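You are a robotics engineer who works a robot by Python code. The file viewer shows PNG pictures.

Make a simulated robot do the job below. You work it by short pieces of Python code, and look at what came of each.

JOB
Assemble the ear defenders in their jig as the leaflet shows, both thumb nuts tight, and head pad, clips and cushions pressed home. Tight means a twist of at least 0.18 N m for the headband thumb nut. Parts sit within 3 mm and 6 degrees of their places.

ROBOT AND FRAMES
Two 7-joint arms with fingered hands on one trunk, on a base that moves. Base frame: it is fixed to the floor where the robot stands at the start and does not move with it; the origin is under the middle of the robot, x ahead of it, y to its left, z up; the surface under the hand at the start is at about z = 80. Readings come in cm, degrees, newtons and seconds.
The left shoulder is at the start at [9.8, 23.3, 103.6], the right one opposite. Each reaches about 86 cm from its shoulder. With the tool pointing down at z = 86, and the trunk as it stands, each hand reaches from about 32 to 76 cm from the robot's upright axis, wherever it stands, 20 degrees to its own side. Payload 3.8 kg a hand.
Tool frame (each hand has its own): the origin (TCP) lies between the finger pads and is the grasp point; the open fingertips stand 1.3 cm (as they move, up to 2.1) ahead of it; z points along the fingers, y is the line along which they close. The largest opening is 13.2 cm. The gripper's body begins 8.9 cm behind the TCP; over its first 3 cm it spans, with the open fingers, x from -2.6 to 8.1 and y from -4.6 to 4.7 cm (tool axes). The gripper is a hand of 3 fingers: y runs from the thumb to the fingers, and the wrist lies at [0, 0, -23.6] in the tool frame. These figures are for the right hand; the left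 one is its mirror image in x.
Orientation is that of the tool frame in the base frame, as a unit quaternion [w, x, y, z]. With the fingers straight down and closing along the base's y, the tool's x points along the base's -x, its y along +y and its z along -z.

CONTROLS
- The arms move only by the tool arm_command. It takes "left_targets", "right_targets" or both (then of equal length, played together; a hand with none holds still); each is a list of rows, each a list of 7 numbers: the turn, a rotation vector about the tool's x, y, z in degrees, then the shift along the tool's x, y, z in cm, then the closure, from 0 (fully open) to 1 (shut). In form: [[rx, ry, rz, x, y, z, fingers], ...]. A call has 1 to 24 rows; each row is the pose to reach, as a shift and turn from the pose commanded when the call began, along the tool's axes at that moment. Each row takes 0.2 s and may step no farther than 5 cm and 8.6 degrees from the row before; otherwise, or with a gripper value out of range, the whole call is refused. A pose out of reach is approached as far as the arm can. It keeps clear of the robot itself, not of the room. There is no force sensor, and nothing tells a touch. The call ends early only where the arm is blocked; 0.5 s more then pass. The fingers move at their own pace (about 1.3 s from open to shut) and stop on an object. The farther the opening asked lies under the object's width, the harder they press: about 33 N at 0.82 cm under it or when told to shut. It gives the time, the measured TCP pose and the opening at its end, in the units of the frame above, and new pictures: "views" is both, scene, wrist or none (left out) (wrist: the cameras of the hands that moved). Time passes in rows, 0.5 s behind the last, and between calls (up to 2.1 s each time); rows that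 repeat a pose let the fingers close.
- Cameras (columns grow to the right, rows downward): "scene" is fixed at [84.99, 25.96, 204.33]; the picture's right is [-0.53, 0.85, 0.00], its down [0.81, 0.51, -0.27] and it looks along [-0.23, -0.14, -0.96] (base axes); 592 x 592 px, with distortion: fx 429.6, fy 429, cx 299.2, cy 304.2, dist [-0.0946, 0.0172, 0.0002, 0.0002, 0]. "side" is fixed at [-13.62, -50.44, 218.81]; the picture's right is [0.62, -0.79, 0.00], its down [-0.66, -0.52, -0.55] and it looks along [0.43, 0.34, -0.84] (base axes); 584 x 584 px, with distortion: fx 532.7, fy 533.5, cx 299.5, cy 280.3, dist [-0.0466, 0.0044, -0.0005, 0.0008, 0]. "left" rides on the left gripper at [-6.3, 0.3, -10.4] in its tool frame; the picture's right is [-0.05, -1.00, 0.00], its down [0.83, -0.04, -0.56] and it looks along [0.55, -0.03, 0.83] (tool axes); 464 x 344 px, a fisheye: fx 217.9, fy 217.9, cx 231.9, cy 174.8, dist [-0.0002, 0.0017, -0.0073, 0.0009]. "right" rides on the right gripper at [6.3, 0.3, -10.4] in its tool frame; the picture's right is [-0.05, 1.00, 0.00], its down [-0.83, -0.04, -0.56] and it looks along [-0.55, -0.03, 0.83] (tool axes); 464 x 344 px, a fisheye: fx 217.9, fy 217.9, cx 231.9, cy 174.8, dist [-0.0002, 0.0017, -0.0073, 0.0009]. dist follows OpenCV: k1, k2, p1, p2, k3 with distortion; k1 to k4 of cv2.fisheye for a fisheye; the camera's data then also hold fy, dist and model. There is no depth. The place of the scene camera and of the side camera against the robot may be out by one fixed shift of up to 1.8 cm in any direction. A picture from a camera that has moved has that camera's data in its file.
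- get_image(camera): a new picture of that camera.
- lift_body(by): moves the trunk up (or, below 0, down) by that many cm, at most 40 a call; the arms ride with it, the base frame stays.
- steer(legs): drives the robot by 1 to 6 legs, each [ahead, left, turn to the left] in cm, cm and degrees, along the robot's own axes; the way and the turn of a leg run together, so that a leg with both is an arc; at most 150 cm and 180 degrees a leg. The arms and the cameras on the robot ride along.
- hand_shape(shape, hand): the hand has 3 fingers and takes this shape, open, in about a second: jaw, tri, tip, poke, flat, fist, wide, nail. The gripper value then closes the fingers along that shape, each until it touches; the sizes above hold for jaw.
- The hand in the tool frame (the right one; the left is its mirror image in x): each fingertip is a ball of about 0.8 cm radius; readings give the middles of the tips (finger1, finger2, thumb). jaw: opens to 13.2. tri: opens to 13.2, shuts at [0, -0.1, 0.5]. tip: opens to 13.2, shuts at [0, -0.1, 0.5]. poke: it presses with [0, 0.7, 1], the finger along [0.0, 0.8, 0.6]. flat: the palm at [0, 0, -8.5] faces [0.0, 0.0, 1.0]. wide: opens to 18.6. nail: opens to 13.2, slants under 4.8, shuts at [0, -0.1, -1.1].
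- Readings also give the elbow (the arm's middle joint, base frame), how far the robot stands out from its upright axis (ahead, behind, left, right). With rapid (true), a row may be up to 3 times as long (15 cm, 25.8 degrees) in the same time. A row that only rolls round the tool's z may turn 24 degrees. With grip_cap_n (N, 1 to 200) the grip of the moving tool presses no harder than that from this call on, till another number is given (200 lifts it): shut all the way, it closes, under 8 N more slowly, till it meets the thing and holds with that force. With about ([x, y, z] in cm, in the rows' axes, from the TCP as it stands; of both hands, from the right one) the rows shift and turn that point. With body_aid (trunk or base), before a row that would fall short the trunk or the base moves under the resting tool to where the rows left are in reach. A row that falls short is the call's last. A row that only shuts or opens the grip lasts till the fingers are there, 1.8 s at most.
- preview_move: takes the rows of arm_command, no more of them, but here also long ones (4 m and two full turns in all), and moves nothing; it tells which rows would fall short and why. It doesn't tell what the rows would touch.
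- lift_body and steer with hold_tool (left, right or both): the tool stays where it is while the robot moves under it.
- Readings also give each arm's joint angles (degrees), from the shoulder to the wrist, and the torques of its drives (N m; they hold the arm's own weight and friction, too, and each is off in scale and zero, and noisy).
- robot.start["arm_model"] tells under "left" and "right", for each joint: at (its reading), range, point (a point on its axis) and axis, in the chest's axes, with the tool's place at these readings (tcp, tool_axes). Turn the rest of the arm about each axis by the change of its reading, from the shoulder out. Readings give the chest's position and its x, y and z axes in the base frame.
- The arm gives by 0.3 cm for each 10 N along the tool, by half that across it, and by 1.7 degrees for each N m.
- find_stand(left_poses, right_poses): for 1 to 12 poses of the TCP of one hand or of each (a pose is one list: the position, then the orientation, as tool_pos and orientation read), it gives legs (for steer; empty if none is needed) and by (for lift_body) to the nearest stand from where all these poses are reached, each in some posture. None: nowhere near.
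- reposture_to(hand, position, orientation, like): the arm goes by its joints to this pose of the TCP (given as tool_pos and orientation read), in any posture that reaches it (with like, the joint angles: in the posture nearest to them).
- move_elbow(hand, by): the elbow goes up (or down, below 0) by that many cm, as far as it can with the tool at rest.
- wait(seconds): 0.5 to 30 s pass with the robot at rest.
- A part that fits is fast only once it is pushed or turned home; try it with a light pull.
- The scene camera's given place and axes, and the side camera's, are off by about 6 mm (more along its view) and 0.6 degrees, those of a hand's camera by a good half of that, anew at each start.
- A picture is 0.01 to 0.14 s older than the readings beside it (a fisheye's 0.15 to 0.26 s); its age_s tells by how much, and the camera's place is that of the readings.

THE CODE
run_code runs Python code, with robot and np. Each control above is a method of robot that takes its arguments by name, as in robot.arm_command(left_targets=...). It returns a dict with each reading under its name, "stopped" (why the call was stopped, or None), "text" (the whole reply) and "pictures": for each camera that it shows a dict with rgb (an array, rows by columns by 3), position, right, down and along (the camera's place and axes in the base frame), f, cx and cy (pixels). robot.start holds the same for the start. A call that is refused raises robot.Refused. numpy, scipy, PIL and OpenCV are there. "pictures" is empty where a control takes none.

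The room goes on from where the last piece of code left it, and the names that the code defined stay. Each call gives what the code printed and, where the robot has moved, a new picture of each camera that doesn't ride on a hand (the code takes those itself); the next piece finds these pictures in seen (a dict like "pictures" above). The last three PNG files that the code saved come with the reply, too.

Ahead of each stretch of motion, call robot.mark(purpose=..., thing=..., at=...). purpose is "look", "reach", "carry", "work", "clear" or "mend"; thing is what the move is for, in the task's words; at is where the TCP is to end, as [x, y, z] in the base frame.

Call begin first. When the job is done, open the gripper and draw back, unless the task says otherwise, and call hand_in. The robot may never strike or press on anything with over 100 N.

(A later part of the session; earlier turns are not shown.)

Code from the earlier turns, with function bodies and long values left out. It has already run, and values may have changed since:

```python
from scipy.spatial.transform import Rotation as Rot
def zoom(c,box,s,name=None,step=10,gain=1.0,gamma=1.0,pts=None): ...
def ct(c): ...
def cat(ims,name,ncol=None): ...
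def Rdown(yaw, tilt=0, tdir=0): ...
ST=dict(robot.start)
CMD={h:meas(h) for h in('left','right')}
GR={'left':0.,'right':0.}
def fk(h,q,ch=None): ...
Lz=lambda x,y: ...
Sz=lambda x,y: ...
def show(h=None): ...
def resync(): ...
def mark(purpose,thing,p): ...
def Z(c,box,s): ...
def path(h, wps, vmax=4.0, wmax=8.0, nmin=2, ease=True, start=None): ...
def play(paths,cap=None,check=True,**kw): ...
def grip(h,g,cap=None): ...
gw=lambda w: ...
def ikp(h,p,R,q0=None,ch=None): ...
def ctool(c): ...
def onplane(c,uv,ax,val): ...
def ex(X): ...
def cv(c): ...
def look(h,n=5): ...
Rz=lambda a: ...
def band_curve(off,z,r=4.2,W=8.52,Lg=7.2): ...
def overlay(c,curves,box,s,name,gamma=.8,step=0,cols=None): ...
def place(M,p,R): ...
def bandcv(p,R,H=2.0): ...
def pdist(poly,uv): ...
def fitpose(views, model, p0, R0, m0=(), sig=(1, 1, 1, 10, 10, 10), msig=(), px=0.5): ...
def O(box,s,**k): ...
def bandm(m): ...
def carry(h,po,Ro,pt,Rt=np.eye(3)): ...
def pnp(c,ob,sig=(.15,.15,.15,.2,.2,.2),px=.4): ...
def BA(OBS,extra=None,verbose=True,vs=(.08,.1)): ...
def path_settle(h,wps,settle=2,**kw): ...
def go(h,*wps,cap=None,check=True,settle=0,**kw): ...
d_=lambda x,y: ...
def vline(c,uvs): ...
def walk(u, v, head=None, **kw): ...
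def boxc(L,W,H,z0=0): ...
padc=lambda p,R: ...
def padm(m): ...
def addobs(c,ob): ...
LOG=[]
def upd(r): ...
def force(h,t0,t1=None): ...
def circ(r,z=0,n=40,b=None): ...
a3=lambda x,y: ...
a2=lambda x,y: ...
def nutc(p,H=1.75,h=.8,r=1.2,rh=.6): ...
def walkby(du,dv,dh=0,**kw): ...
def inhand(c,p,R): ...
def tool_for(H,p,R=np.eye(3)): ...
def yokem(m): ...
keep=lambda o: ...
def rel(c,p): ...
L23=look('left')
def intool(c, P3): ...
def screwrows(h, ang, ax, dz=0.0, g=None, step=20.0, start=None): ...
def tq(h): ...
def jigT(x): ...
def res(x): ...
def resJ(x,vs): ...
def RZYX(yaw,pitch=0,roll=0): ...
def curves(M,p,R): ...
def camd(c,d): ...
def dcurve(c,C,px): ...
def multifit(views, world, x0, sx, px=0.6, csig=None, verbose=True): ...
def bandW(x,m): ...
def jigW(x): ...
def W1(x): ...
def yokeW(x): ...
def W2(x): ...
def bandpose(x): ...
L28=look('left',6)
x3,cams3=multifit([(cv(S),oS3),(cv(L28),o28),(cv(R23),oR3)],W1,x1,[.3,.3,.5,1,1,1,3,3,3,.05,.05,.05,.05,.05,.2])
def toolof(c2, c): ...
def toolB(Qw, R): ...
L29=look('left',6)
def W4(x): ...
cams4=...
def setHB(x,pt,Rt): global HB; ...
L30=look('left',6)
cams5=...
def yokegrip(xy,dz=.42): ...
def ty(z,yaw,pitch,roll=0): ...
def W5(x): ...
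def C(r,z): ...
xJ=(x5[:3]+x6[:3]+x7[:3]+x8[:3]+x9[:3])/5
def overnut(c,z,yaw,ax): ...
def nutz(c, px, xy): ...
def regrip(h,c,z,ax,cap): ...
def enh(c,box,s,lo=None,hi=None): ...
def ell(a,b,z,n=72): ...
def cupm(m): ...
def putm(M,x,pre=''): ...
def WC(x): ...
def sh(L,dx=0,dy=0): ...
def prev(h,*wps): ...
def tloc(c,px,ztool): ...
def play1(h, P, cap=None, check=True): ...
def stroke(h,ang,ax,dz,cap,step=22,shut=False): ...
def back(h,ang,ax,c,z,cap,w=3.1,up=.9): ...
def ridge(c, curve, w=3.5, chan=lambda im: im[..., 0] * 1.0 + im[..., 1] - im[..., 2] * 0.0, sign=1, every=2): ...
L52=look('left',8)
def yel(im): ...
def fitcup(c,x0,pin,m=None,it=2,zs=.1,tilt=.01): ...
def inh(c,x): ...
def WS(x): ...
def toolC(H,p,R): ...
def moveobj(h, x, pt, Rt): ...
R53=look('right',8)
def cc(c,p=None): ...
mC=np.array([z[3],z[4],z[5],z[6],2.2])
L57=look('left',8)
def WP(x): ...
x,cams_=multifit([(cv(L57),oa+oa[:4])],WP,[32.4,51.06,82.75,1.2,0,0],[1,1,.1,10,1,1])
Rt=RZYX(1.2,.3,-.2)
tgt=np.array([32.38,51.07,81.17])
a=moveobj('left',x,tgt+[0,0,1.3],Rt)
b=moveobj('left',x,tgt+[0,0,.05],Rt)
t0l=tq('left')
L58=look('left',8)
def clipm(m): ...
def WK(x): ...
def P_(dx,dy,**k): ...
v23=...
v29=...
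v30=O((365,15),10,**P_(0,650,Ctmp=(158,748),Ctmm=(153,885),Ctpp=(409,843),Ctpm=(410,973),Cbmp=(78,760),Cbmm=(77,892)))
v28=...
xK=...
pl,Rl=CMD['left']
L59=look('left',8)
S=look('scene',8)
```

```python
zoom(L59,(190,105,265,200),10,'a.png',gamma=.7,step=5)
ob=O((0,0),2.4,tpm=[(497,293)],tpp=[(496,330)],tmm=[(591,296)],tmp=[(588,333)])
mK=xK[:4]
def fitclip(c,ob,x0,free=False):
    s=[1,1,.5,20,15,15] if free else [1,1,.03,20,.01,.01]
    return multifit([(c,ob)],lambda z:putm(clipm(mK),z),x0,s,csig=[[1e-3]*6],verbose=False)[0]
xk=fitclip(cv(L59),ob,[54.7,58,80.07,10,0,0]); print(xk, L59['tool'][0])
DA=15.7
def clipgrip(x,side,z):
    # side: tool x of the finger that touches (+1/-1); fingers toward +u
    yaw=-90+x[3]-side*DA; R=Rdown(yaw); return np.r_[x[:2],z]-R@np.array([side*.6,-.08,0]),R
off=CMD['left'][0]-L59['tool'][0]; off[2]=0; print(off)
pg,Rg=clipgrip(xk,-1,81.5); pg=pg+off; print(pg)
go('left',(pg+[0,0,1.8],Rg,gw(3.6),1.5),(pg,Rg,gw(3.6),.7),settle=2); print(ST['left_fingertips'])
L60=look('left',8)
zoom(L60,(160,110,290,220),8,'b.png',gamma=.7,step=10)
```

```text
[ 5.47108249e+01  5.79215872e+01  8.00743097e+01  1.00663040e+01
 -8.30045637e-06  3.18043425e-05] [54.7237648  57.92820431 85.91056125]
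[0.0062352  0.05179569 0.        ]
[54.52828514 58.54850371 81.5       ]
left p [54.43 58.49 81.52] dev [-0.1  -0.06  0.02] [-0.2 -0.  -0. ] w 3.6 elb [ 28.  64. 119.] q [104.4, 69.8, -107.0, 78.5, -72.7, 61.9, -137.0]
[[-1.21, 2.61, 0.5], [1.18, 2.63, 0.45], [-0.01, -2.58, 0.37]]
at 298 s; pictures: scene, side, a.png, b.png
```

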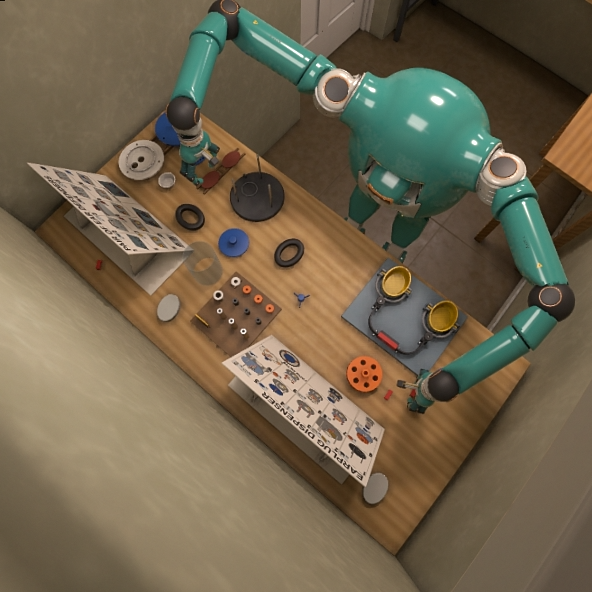

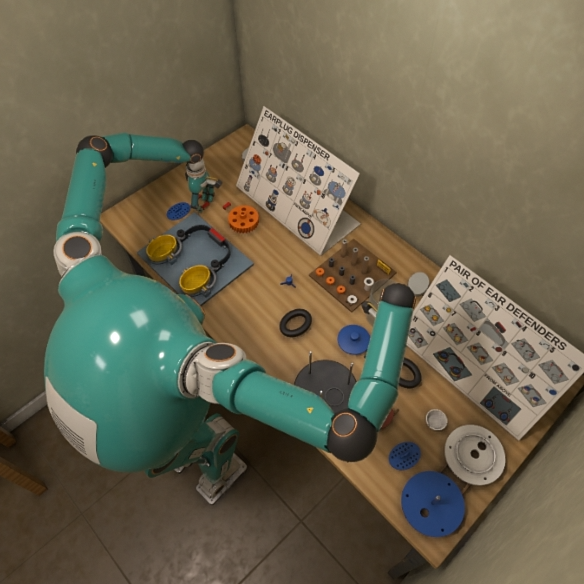

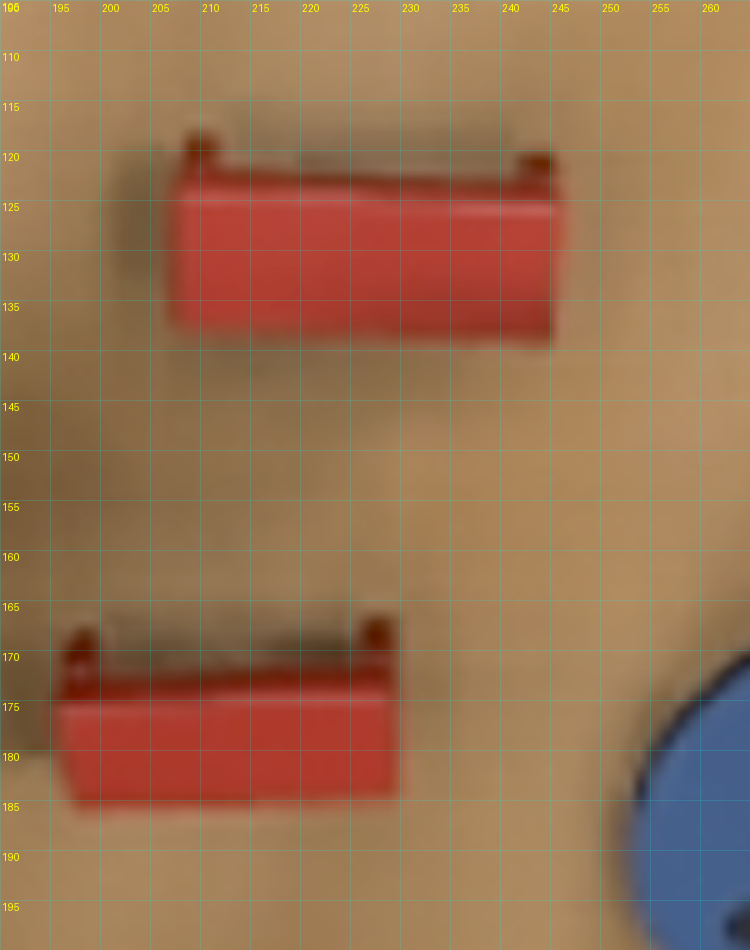

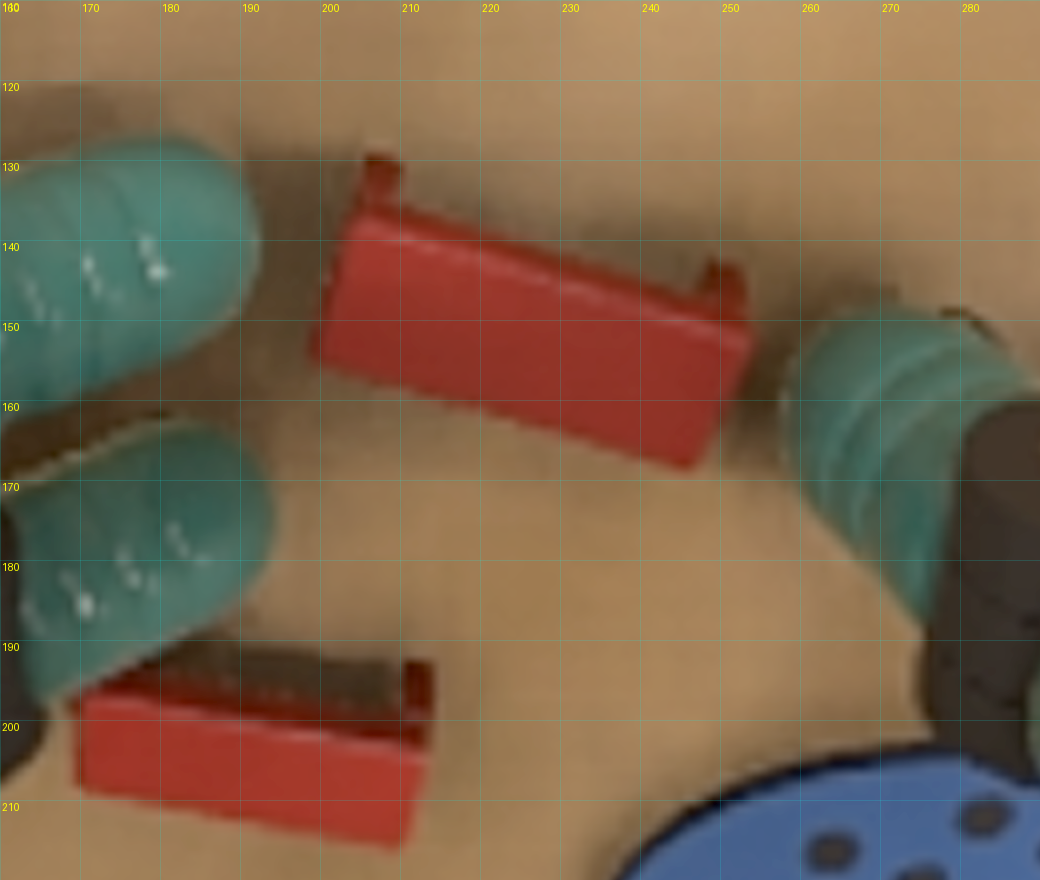

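```python
ob=O((160,110),8,tpm=[(353,217)],tpp=[(308,357)],tmm=[(752,340)],tmp=[(692,472)],bpm=[(365,152)],bmm=[(742,265)])
xk=fitclip(cv(L60),ob,xk); h_=inh(L60,xk); print(xk,h_[0],np.degrees(np.arctan2(h_[1][0,0],h_[1][1,0])))
p,R=CMD['left']; d=h_[0][:2]-[-.6,-.02]; print(d)
go('left',(p+R@np.r_[d,0]+[0,0,-.13],R,None))
grip('left',1,cap=6)
L61=look('left',8)
p,R=CMD['left']
mark('carry','first clip to the left cup\'s outer saddle',[32.3,56.4,84.6])
go('left',(p+[0,0,2.2],R,1,.8),settle=2,cap=6); print(ST['left_fingertips'])
L62=look('left',8)
cat([zoom(c,(170,110,290,210),5,None,gamma=.7,step=10) for c in (L61,L62)],'b.png',2)
```

```text
[ 5.47766222e+01  5.78669618e+01  8.00694803e+01  9.67115364e+00
 -4.75422143e-05 -1.29906947e-05] [-0.53045875 -0.09699786  1.27951994] -16.21203468961129
[ 0.06954125 -0.07699786]
left p [54.41 58.51 81.51] dev [-0.02 -0.06  0.14] [-0.2 -0.1 -0. ] w 3.61 elb [ 28.  64. 119.] q [104.3, 69.9, -107.0, 78.6, -72.7, 61.8, -137.0]
left p [54.41 58.49 81.48] dev [-0.02 -0.08  0.11] [-0.2 -0.  -0. ] w 2.37 elb [ 28.  64. 118.] q [104.3, 69.9, -107.0, 78.6, -72.7, 62.0, -137.1]
  tips [[-1.23, 2.09, 0.48], [1.16, 1.91, 0.51], [-0.05, -2.1, 0.33]]
left p [54.41 58.55 83.46] dev [-0.02 -0.02 -0.11] [-0.2 -0.  -0. ] w 1.63 elb [ 28.  64. 119.] q [106.2, 71.3, -106.3, 79.8, -72.6, 64.3, -136.8]
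[[-1.2, 2.07, 0.68], [1.17, 0.33, 0.27], [0.02, -1.89, 0.39]]
at 301 s; pictures: scene, side, b.png
```

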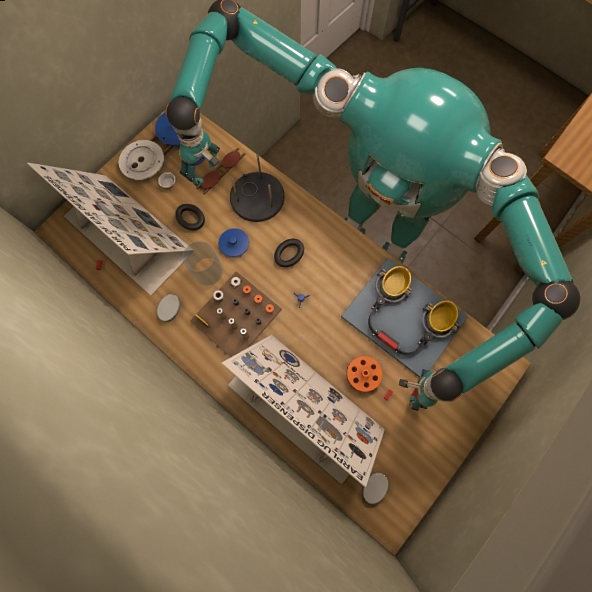

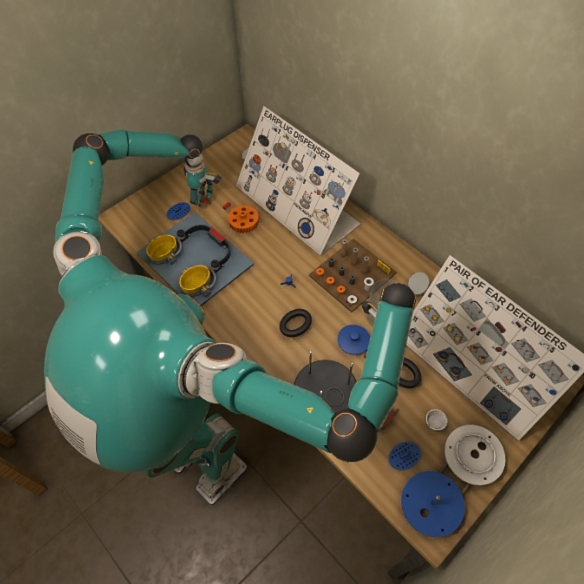

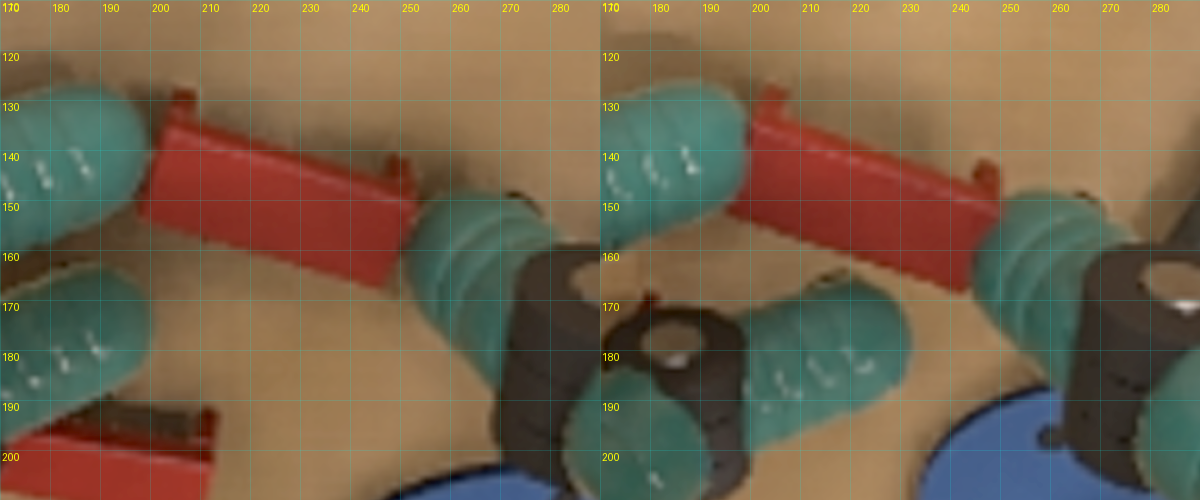

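```python
ob=O((170,110),5,tpm=[(153,120)],tpp=[(126,211)],tmm=[(402,207)],tmp=[(367,295)],bpm=[(163,85)],bmm=[(396,163)])
p,R=L62['tool']; x0=np.r_[p+R@h_[0],xk[3],0,0]
xh,_=multifit([(cv(L62),ob)],lambda z:putm(clipm(mK),z),x0,[1,1,.12,20,5,10],csig=[[1e-3]*6]); HK=inh(L62,xh); print(HK[0],HK[1].round(2))
ZP=83.95  # top of the saddles' posts
SL=dict(Lp=np.array([32.27,55.86]),Lm=np.array([32.47,46.29]),Rp=np.array([32.58,38.75]),Rm=np.array([32.78,29.19]))
pt_,Rt_=toolC(HK,np.r_[SL['Lp'],ZP+.6],Rz(1.2)); pt_=pt_+[.12,.05,.08]; print(pt_, np.degrees(np.arccos(-Rt_[2,2])))
p,R=CMD['left']
go('left',(p+[-2,0,3.5],R,1,2.5),(pt_+[6,.5,2.5],Rt_,1,4),(pt_+[0,0,1.5],Rt_,1,2.5),(pt_,Rt_,1,.9),settle=2,cap=6); print(ST['left_fingertips'])
L63=look('left',8)
zoom(L63,(160,90,290,210),8,'a.png',gamma=.7,step=10); zoom(L63,(0,0,464,344),2.4,'b.png',gamma=.7,step=0)
```

```text
left [-0. -0. -0. -0.  0.  0.] tpm[-0.0, 0.2] tpp[-0.7, 0.1] tmm[0.5, -0.1] tmp[-0.4, -1.0] bpm[0.4, 0.1] bmm[0.1, 0.4]
x [5.490e+01 5.808e+01 8.223e+01 7.710e+00 3.000e-02 1.180e+00] 
sd [0.03 0.05 0.09 0.97 1.67 1.91]
[-0.61080304  0.10198057  1.2726104 ] [[-0.31  0.95 -0.02]
 [ 0.95  0.31 -0.  ]
 [ 0.   -0.02 -1.  ]]
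[32.08759724 56.47861945 85.89025478] 1.1927065064192672
left p [32.02 56.5  85.82] dev [-0.07  0.02 -0.07] [-0.2 -0.2 -0.1] w 1.54 elb [  9.  70. 123.] q [102.9, 106.2, -106.1, 130.7, -90.6, 61.8, -124.7]
[[-1.2, 2.07, 0.68], [1.17, 0.33, 0.27], [0.02, -1.89, 0.39]]
at 304 s; pictures: scene, side, a.png, b.png
```

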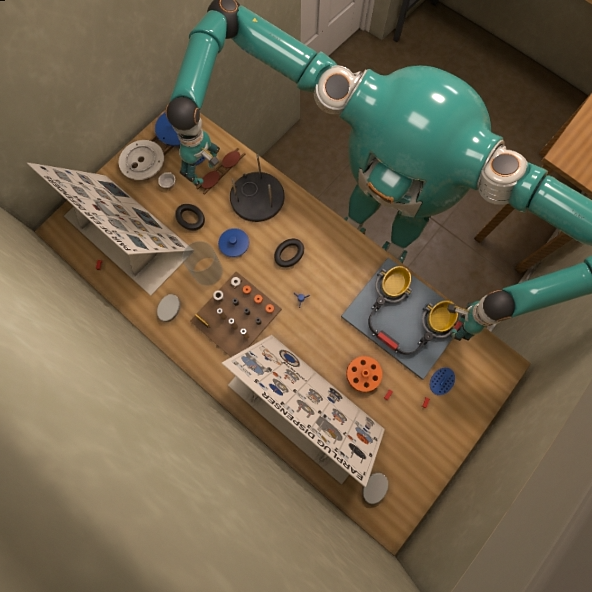

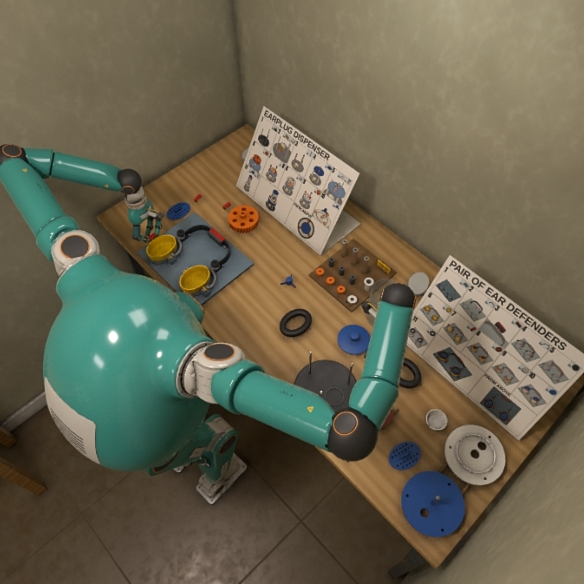

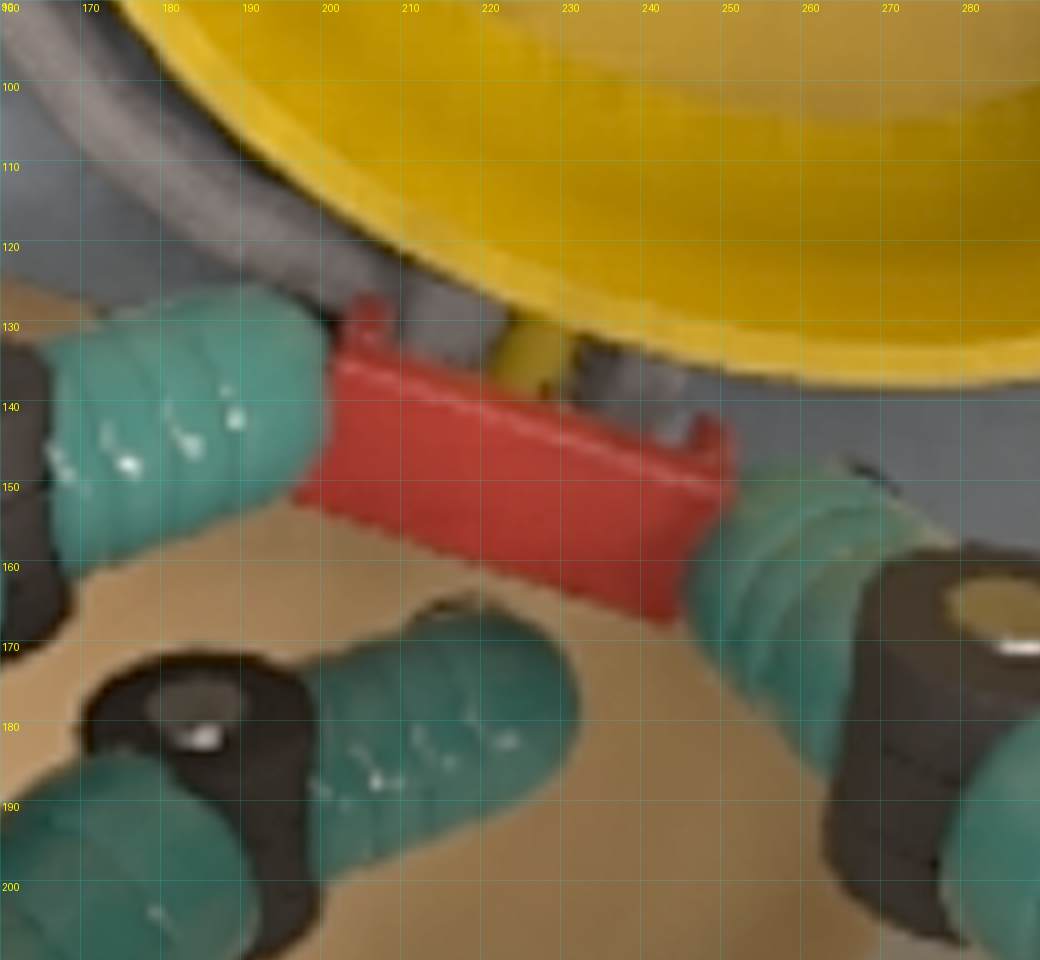

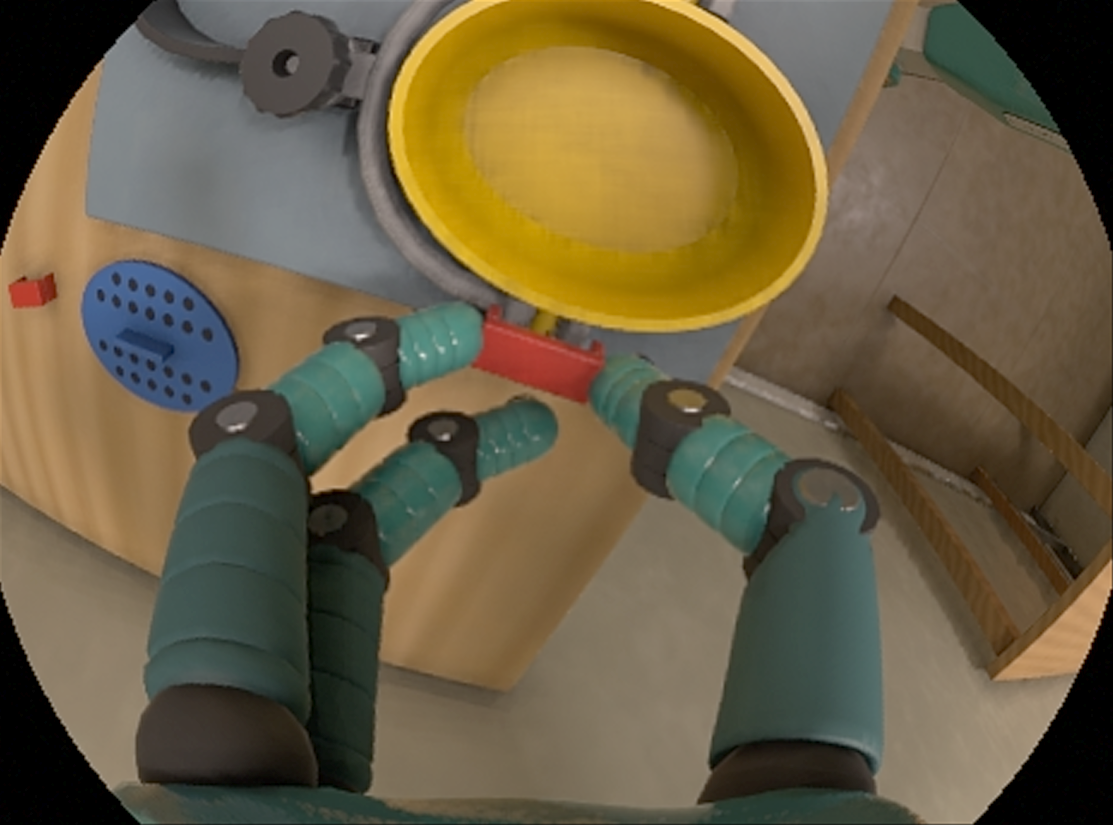

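```python
def saddle(c0,yaw,z=ZP):
    out={}
    for t_,u0,u1 in (('A',.53,1.05),('D',-.53,-1.05)):
        out[t_]=np.array([[u0,-.61,0],[u1,-.61,0],[u1,.61,0],[u0,.61,0],[u0,-.61,0]])@Rz(yaw).T+np.r_[c0,z]
    return out
c=cv(L63); xcL=np.array([32.38,51.07,81.17,1.2,0,0])
W=putm(cupm(mC),xcL); ob=[('rim',p) for p in ridge(c,W['rim'],w=5,every=1)]
xc,_=multifit([(c,ob)],lambda z:putm(cupm(mC),z),xcL,[.5,.5,.15,.5,.01,.01],csig=[[1e-3]*6],verbose=False); print(xc)
sc=xc[:2]+Rz(1.2)[:2,:2]@[0,4.785]; print('saddle',sc)
p,R=L63['tool']; xk=np.r_[p+R@HK[0],Rot.from_matrix(R@HK[1]).as_euler('ZYX',degrees=True)]; print('clip',xk)
Wk=putm(clipm(mK),xk)
cu=[putm(cupm(mC),xc)['rim']]+list(saddle(sc,1.2,ZP+xc[2]-81.17).values())+[np.vstack([Wk[k] for k in('tpm','tpp','tmp','tmm','tpm','bpm')])]+[np.vstack([Wk['tmm'],Wk['bmm']])]
overlay(c,cu,np.array([190,110,265,175]),14,'a.png',gamma=.6,step=5)
```

```text
[ 3.25635036e+01  5.11278732e+01  8.12816869e+01  1.78790662e+00
 -1.98233359e-04  1.11042195e-05]
saddle [32.46329407 55.91182379]
clip [32.6189134  55.89835852 84.40336806  1.21710711 -0.16663119 -0.168298  ]
at 304 s; pictures: a.png
```

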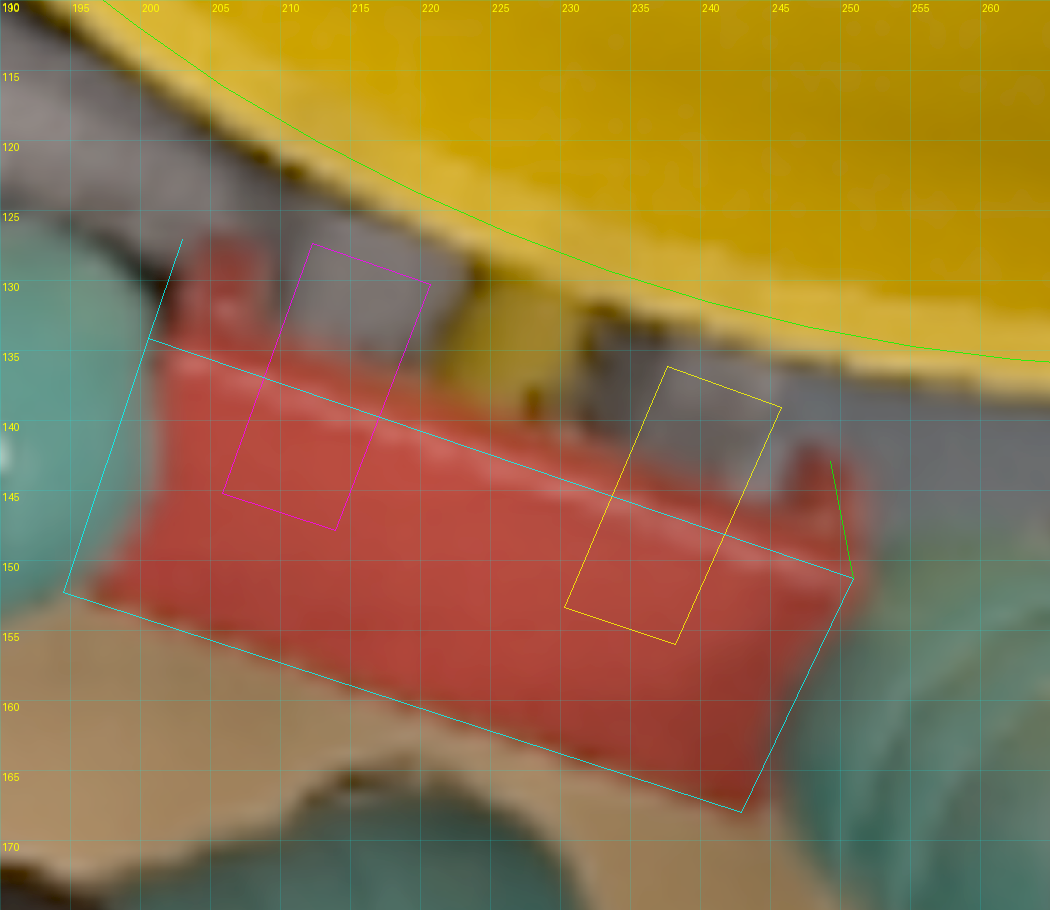

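```python
p,R=CMD['left']; p=p+[-.11,-.04,0]; t0l=tq('left')
mark('work','press the first clip home',p+[0,0,-1.2])
go('left',(p+[0,0,-.15],R,1,.2),(p+[0,0,-.85],R,1,.3),settle=1,cap=6); print(force('left',t0l).round(1))
L64=look('left',8)
zoom(L64,(180,105,275,180),11,'a.png',gamma=.6,step=5)
```

```text
left p [32.   56.41 84.95] dev [ 0.02 -0.03 -0.09] [-0.2 -0.2 -0.1] w 1.54 elb [  9.  71. 123.] q [101.8, 105.5, -106.5, 130.7, -91.9, 60.5, -124.0]
[ 0.2 -0.   0.4]
at 305 s; pictures: scene, side, a.png
```

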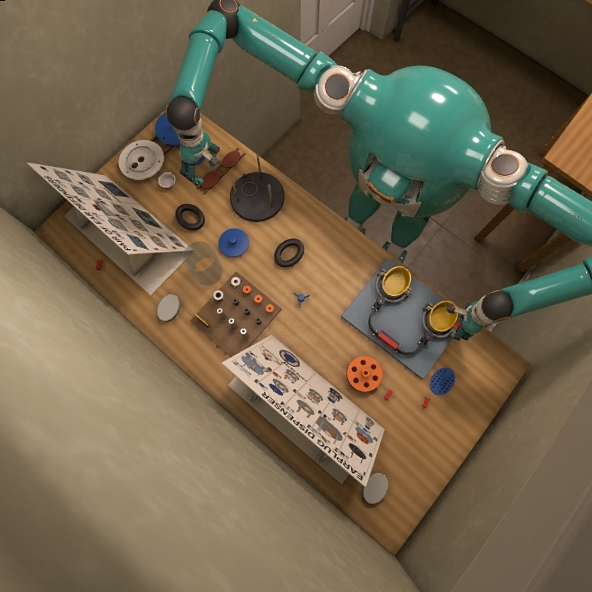

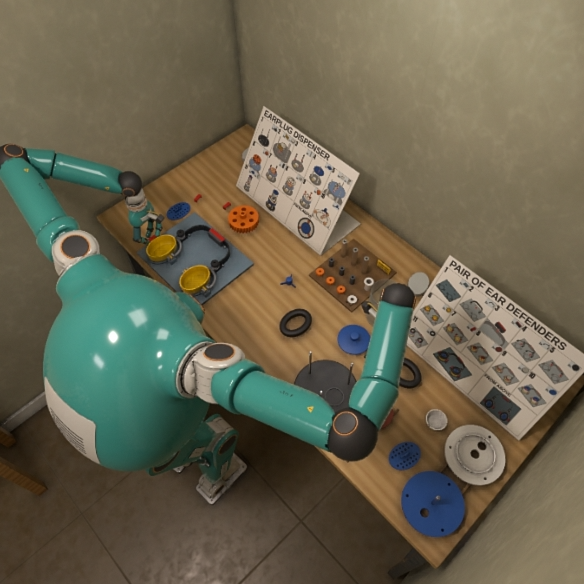

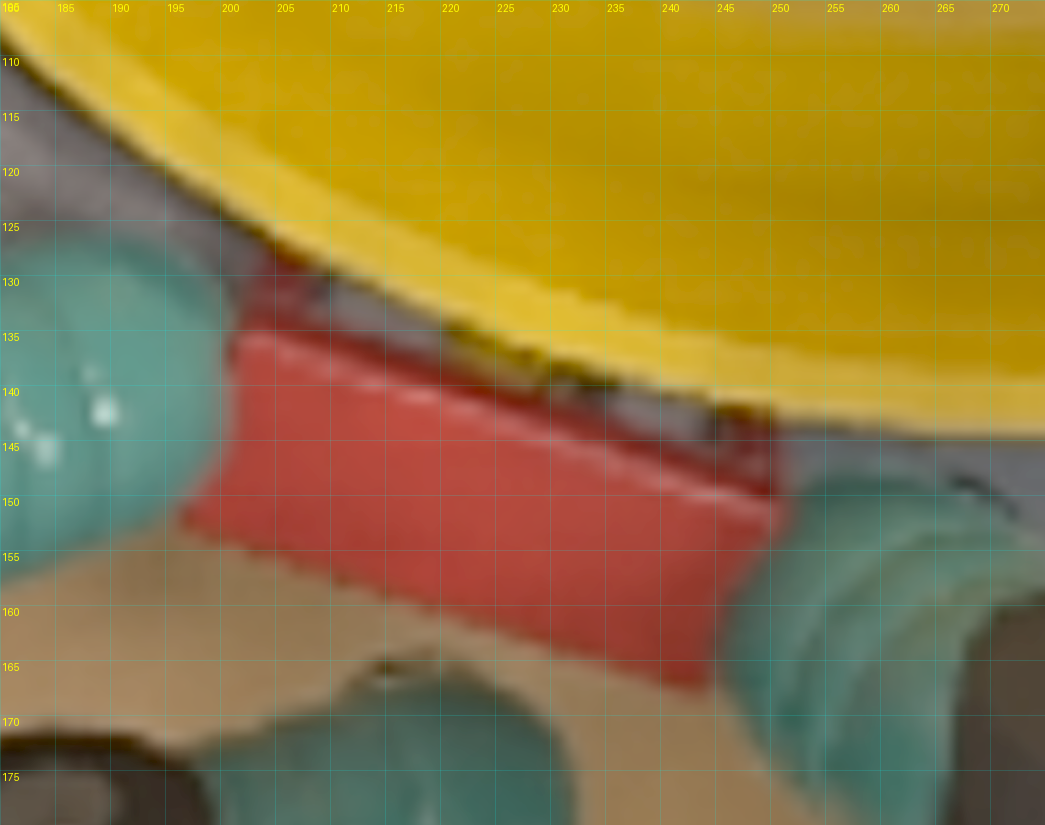

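```python
for i in range(3):
    p,R=CMD['left']; go('left',(p+[0,0,-.17],R,1),cap=6); f=force('left',t0l); print(f.round(1),ST['left_fingertips'])
    if f[2]>2: break
L65=look('left',8)
zoom(L65,(180,105,275,180),11,'a.png',gamma=.6,step=5)
```

```text
left p [31.94 56.49 84.83] dev [-0.03  0.05 -0.04] [-0.2 -0.2 -0.1] w 1.54 elb [  9.  70. 123.] q [101.6, 105.4, -106.6, 130.7, -92.0, 60.3, -123.9]
[-0.4  0.1  1. ] [[-1.2, 2.07, 0.68], [1.17, 0.33, 0.27], [0.02, -1.89, 0.39]]
left p [32.14 56.5  84.79] dev [0.17 0.06 0.09] [-0.2 -0.3 -0.2] w 1.54 elb [  9.  70. 123.] q [101.4, 105.2, -106.7, 130.6, -92.3, 60.1, -123.8]
[-0.5  0.2  2.2] [[-1.2, 2.07, 0.68], [1.17, 0.33, 0.27], [0.02, -1.89, 0.39]]
at 306 s; pictures: scene, side, a.png
```

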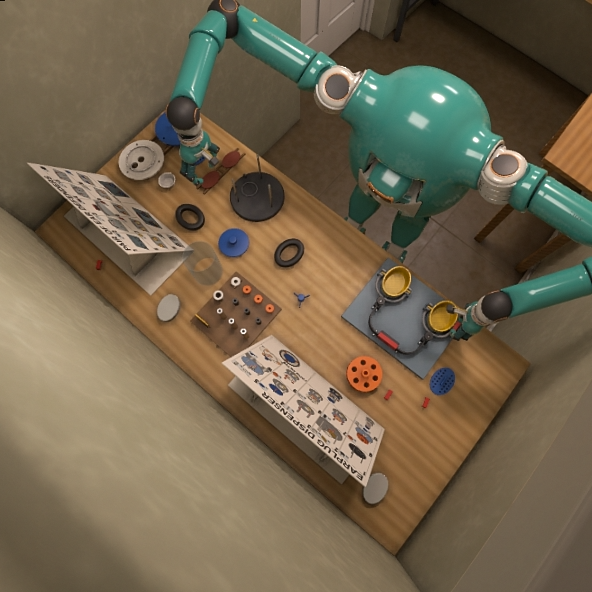

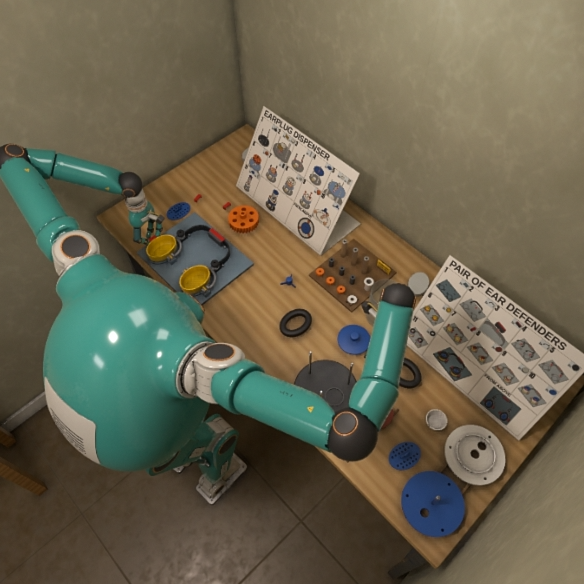

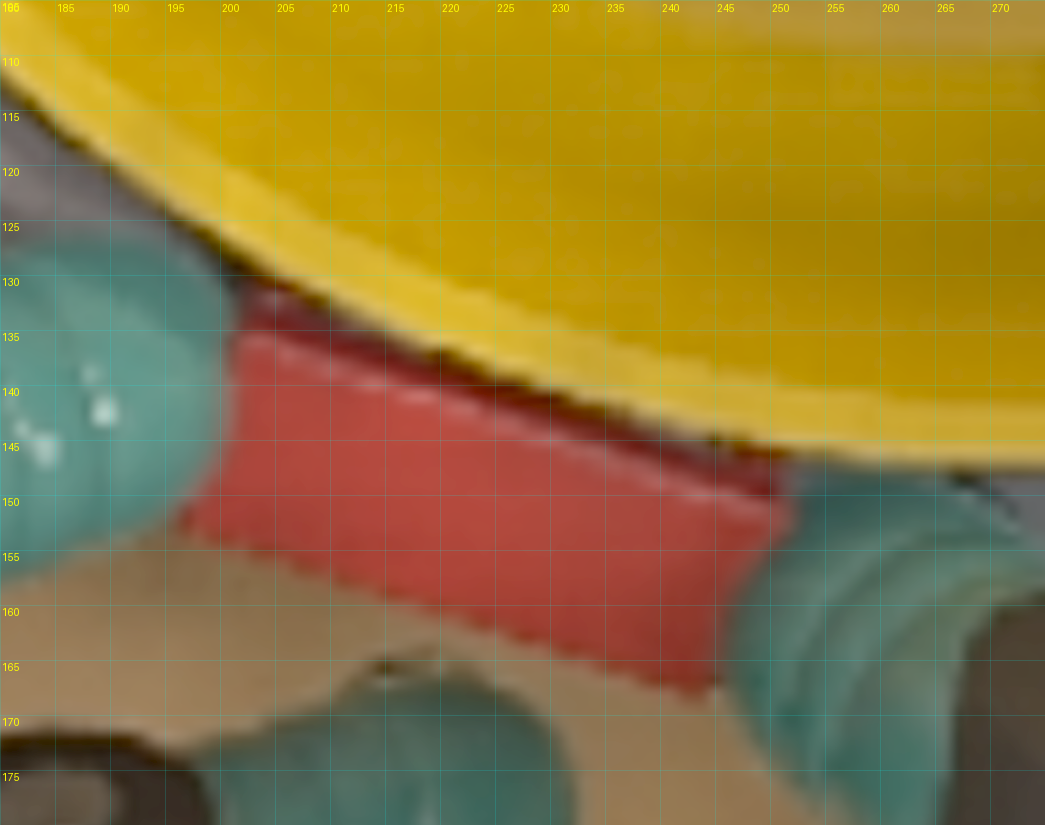

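```python
p,R=CMD['left']; kc=p+R@HK[0]   # clip's foot, commanded frame
grip('left',gw(3.3),cap=25)
def presspose(kc,yawK,side,z,out=.08):
    R=Rdown(-90+yawK-side*30); o=Rz(yawK)@np.array([0,-side*out,0])
    return np.r_[kc[:2],z]+o-R@np.array([side*.6,-.05,0]),R
zc=p[2]+.85; ph,Rh=presspose(kc,1.2,-1,zc+.9)
go('left',(p+[0,0,1.3],R,None,.8),(ph,Rh,gw(1.5)),cap=25)
grip('left',1,cap=25); t0l=tq('left'); zc=zc
L66=look('left',8)
go('left',(np.r_[ph[:2],zc-.25],Rh,1,.5),cap=25); print(force('left',t0l).round(1),ST['left_fingertips'])
L67=look('left',8)
cat([zoom(c,(170,100,290,210),5,None,gamma=.6,step=10) for c in (L66,L67)],'a.png',2)
```

```text
left p [31.86 56.46 84.57] dev [-0.12  0.02 -0.13] [-0.2 -0.2 -0.1] w 3.35 elb [  9.  70. 123.] q [101.3, 105.2, -106.7, 130.6, -92.3, 60.0, -123.7]
  tips [[-1.19, 2.73, 0.56], [1.14, 2.38, 0.5], [-0.05, -2.51, 0.4]]
left p [32.01 56.38 86.48] dev [-0.   -0.11  0.03] [ 0.1 -0.1  0.1] w 1.65 elb [  9.  70. 123.] q [102.4, 106.3, -104.1, 131.6, -90.9, 63.9, -111.8]
left p [32.01 56.37 86.47] dev [ 0.   -0.12  0.02] [ 0.1 -0.1  0.2] w 0.01 elb [  9.  70. 123.] q [102.4, 106.3, -104.1, 131.6, -90.9, 63.9, -111.8]
  tips [[-1.24, 0.19, 0.41], [1.3, 0.32, 0.35], [0.01, -0.36, 0.17]]
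left p [32.01 56.36 85.59] dev [ 0.   -0.13  0.29] [-0.  -0.3  0.2] w 0.01 elb [  9.  70. 123.] q [101.3, 105.5, -104.4, 131.2, -91.9, 62.5, -111.5]
[-0.4  0.6 11.4] [[-1.18, 0.14, 0.26], [1.16, 0.16, 0.31], [-0.04, -0.14, 0.2]]
at 311 s; pictures: scene, side, a.png
```

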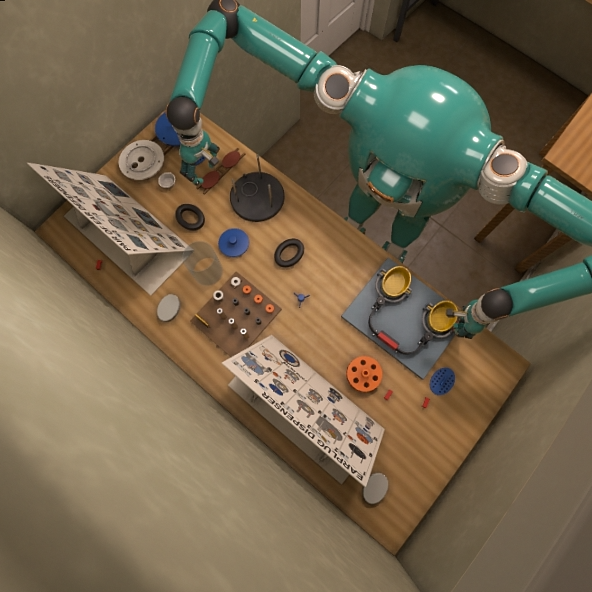

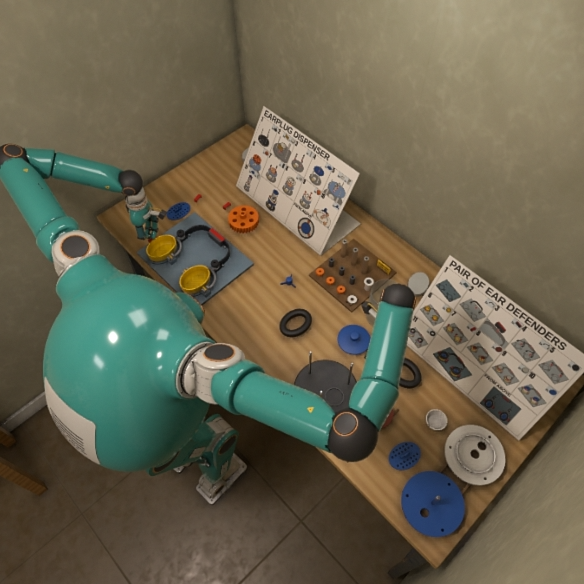

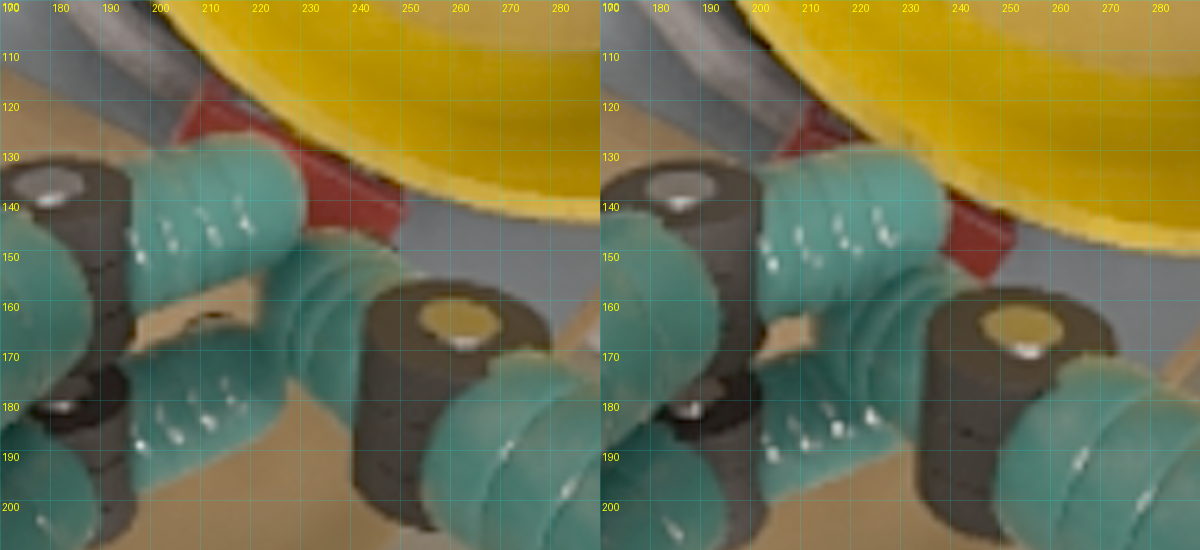

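```python
go('left',(np.r_[ph[:2],zc+.55],Rh,1,.6),cap=25)
grip('left',gw(.45),cap=25); t0l=tq('left')
L68=look('left',8)
go('left',(np.r_[ph[:2],zc-.2],Rh,None,.5),cap=25); print(force('left',t0l).round(1),ST['left_fingertips'])
L69=look('left',8)
cat([zoom(c,(170,100,290,210),5,None,gamma=.6,step=10) for c in (L68,L69)],'a.png',2)
```

```text
left p [31.95 56.48 85.97] dev [-0.06 -0.01 -0.13] [ 0.  -0.2  0.2] w 0.01 elb [  9.  71. 123.] q [101.5, 105.9, -104.0, 131.5, -91.4, 63.3, -111.6]
left p [31.95 56.48 86.02] dev [-0.06 -0.01 -0.08] [ 0.  -0.2  0.2] w 0.33 elb [  9.  70. 123.] q [101.5, 105.9, -103.9, 131.5, -91.4, 63.3, -111.6]
  tips [[-1.18, 1.06, 0.45], [1.26, 0.97, 0.57], [0.0, -1.08, 0.42]]
left p [31.98 56.36 85.86] dev [-0.03 -0.13  0.51] [ 0.  -0.2  0.2] w 0.6 elb [  9.  70. 123.] q [101.1, 105.7, -103.8, 131.3, -91.5, 63.0, -111.6]
[-3.2  1.5 15.7] [[-1.18, 1.06, 0.45], [1.26, 0.97, 0.57], [-0.07, -1.14, 0.28]]
at 314 s; pictures: scene, side, a.png
```

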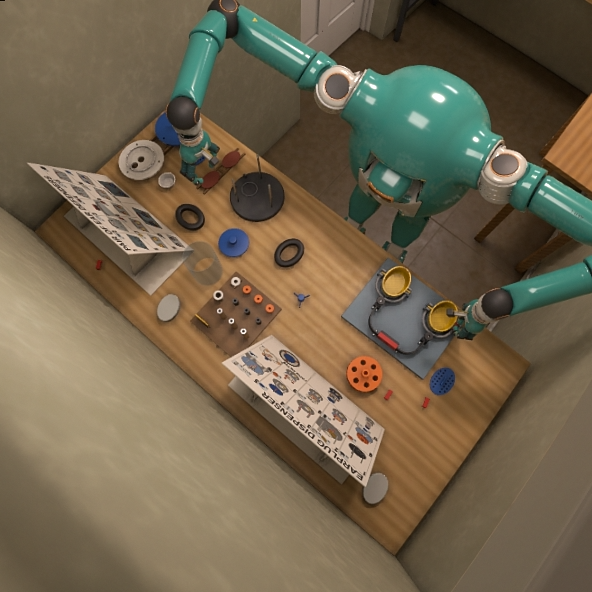

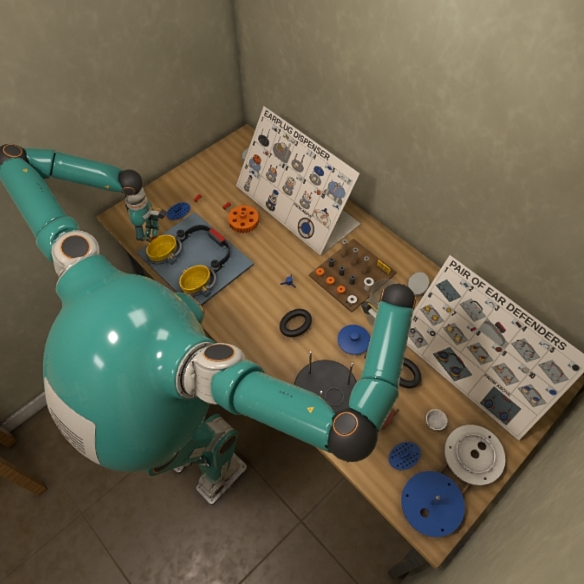

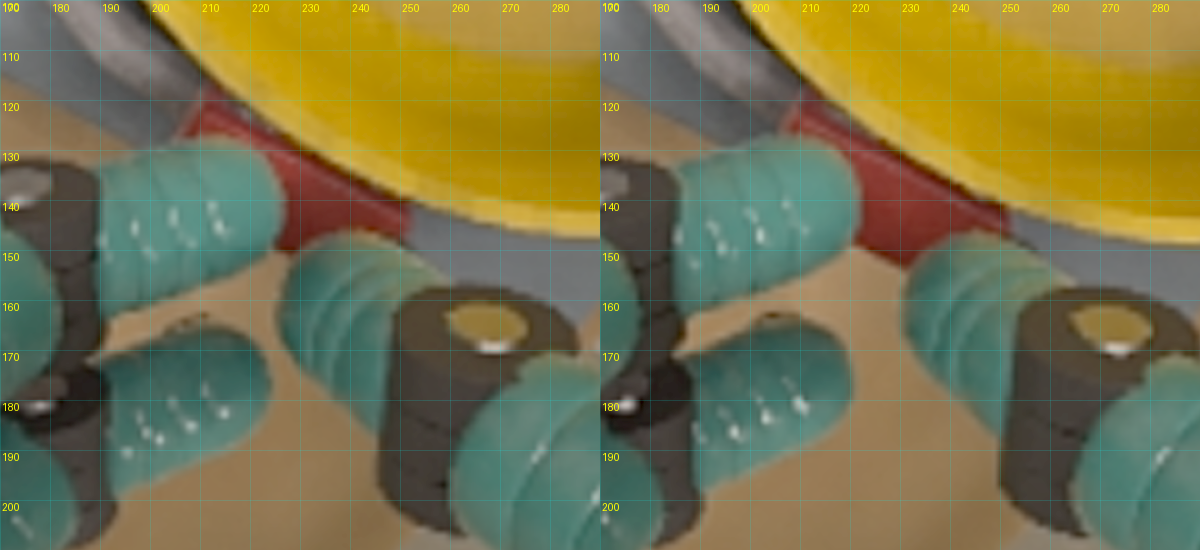

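```python
pics=[L69]
for dz in (-.42,-.68):
    go('left',(np.r_[ph[:2],zc+dz],Rh,None,.5),settle=1,cap=25); print(force('left',t0l).round(1),ST['left_fingertips'],fk('left',ST['left_joint angles'])[0].round(2))
    pics.append(look('left',8))
cat([zoom(c,(195,105,275,165),7,None,gamma=.6,step=5) for c in [L68]+pics],'a.png',2)
```

```text
left p [31.99 56.35 85.88] dev [-0.02 -0.14  0.75] [ 0.1 -0.2  0.3] w 0.47 elb [  9.  70. 123.] q [101.0, 105.7, -103.8, 131.2, -91.4, 62.9, -111.8]
[-3.6  2.1 20.3] [[-1.18, 1.06, 0.45], [1.26, 0.97, 0.57], [0.05, -1.17, 0.45]] [31.85 56.36 85.86]
left p [32.03 56.35 85.9 ] dev [ 0.02 -0.14  1.03] [ 0.  -0.4  0.2] w 0.4 elb [  9.  70. 123.] q [100.9, 105.7, -103.7, 131.1, -91.3, 62.8, -112.0]
[-3.4  1.7 27.4] [[-1.18, 1.06, 0.45], [1.26, 0.97, 0.57], [0.05, -1.17, 0.45]] [31.94 56.31 85.86]
at 316 s; pictures: scene, side, a.png
```

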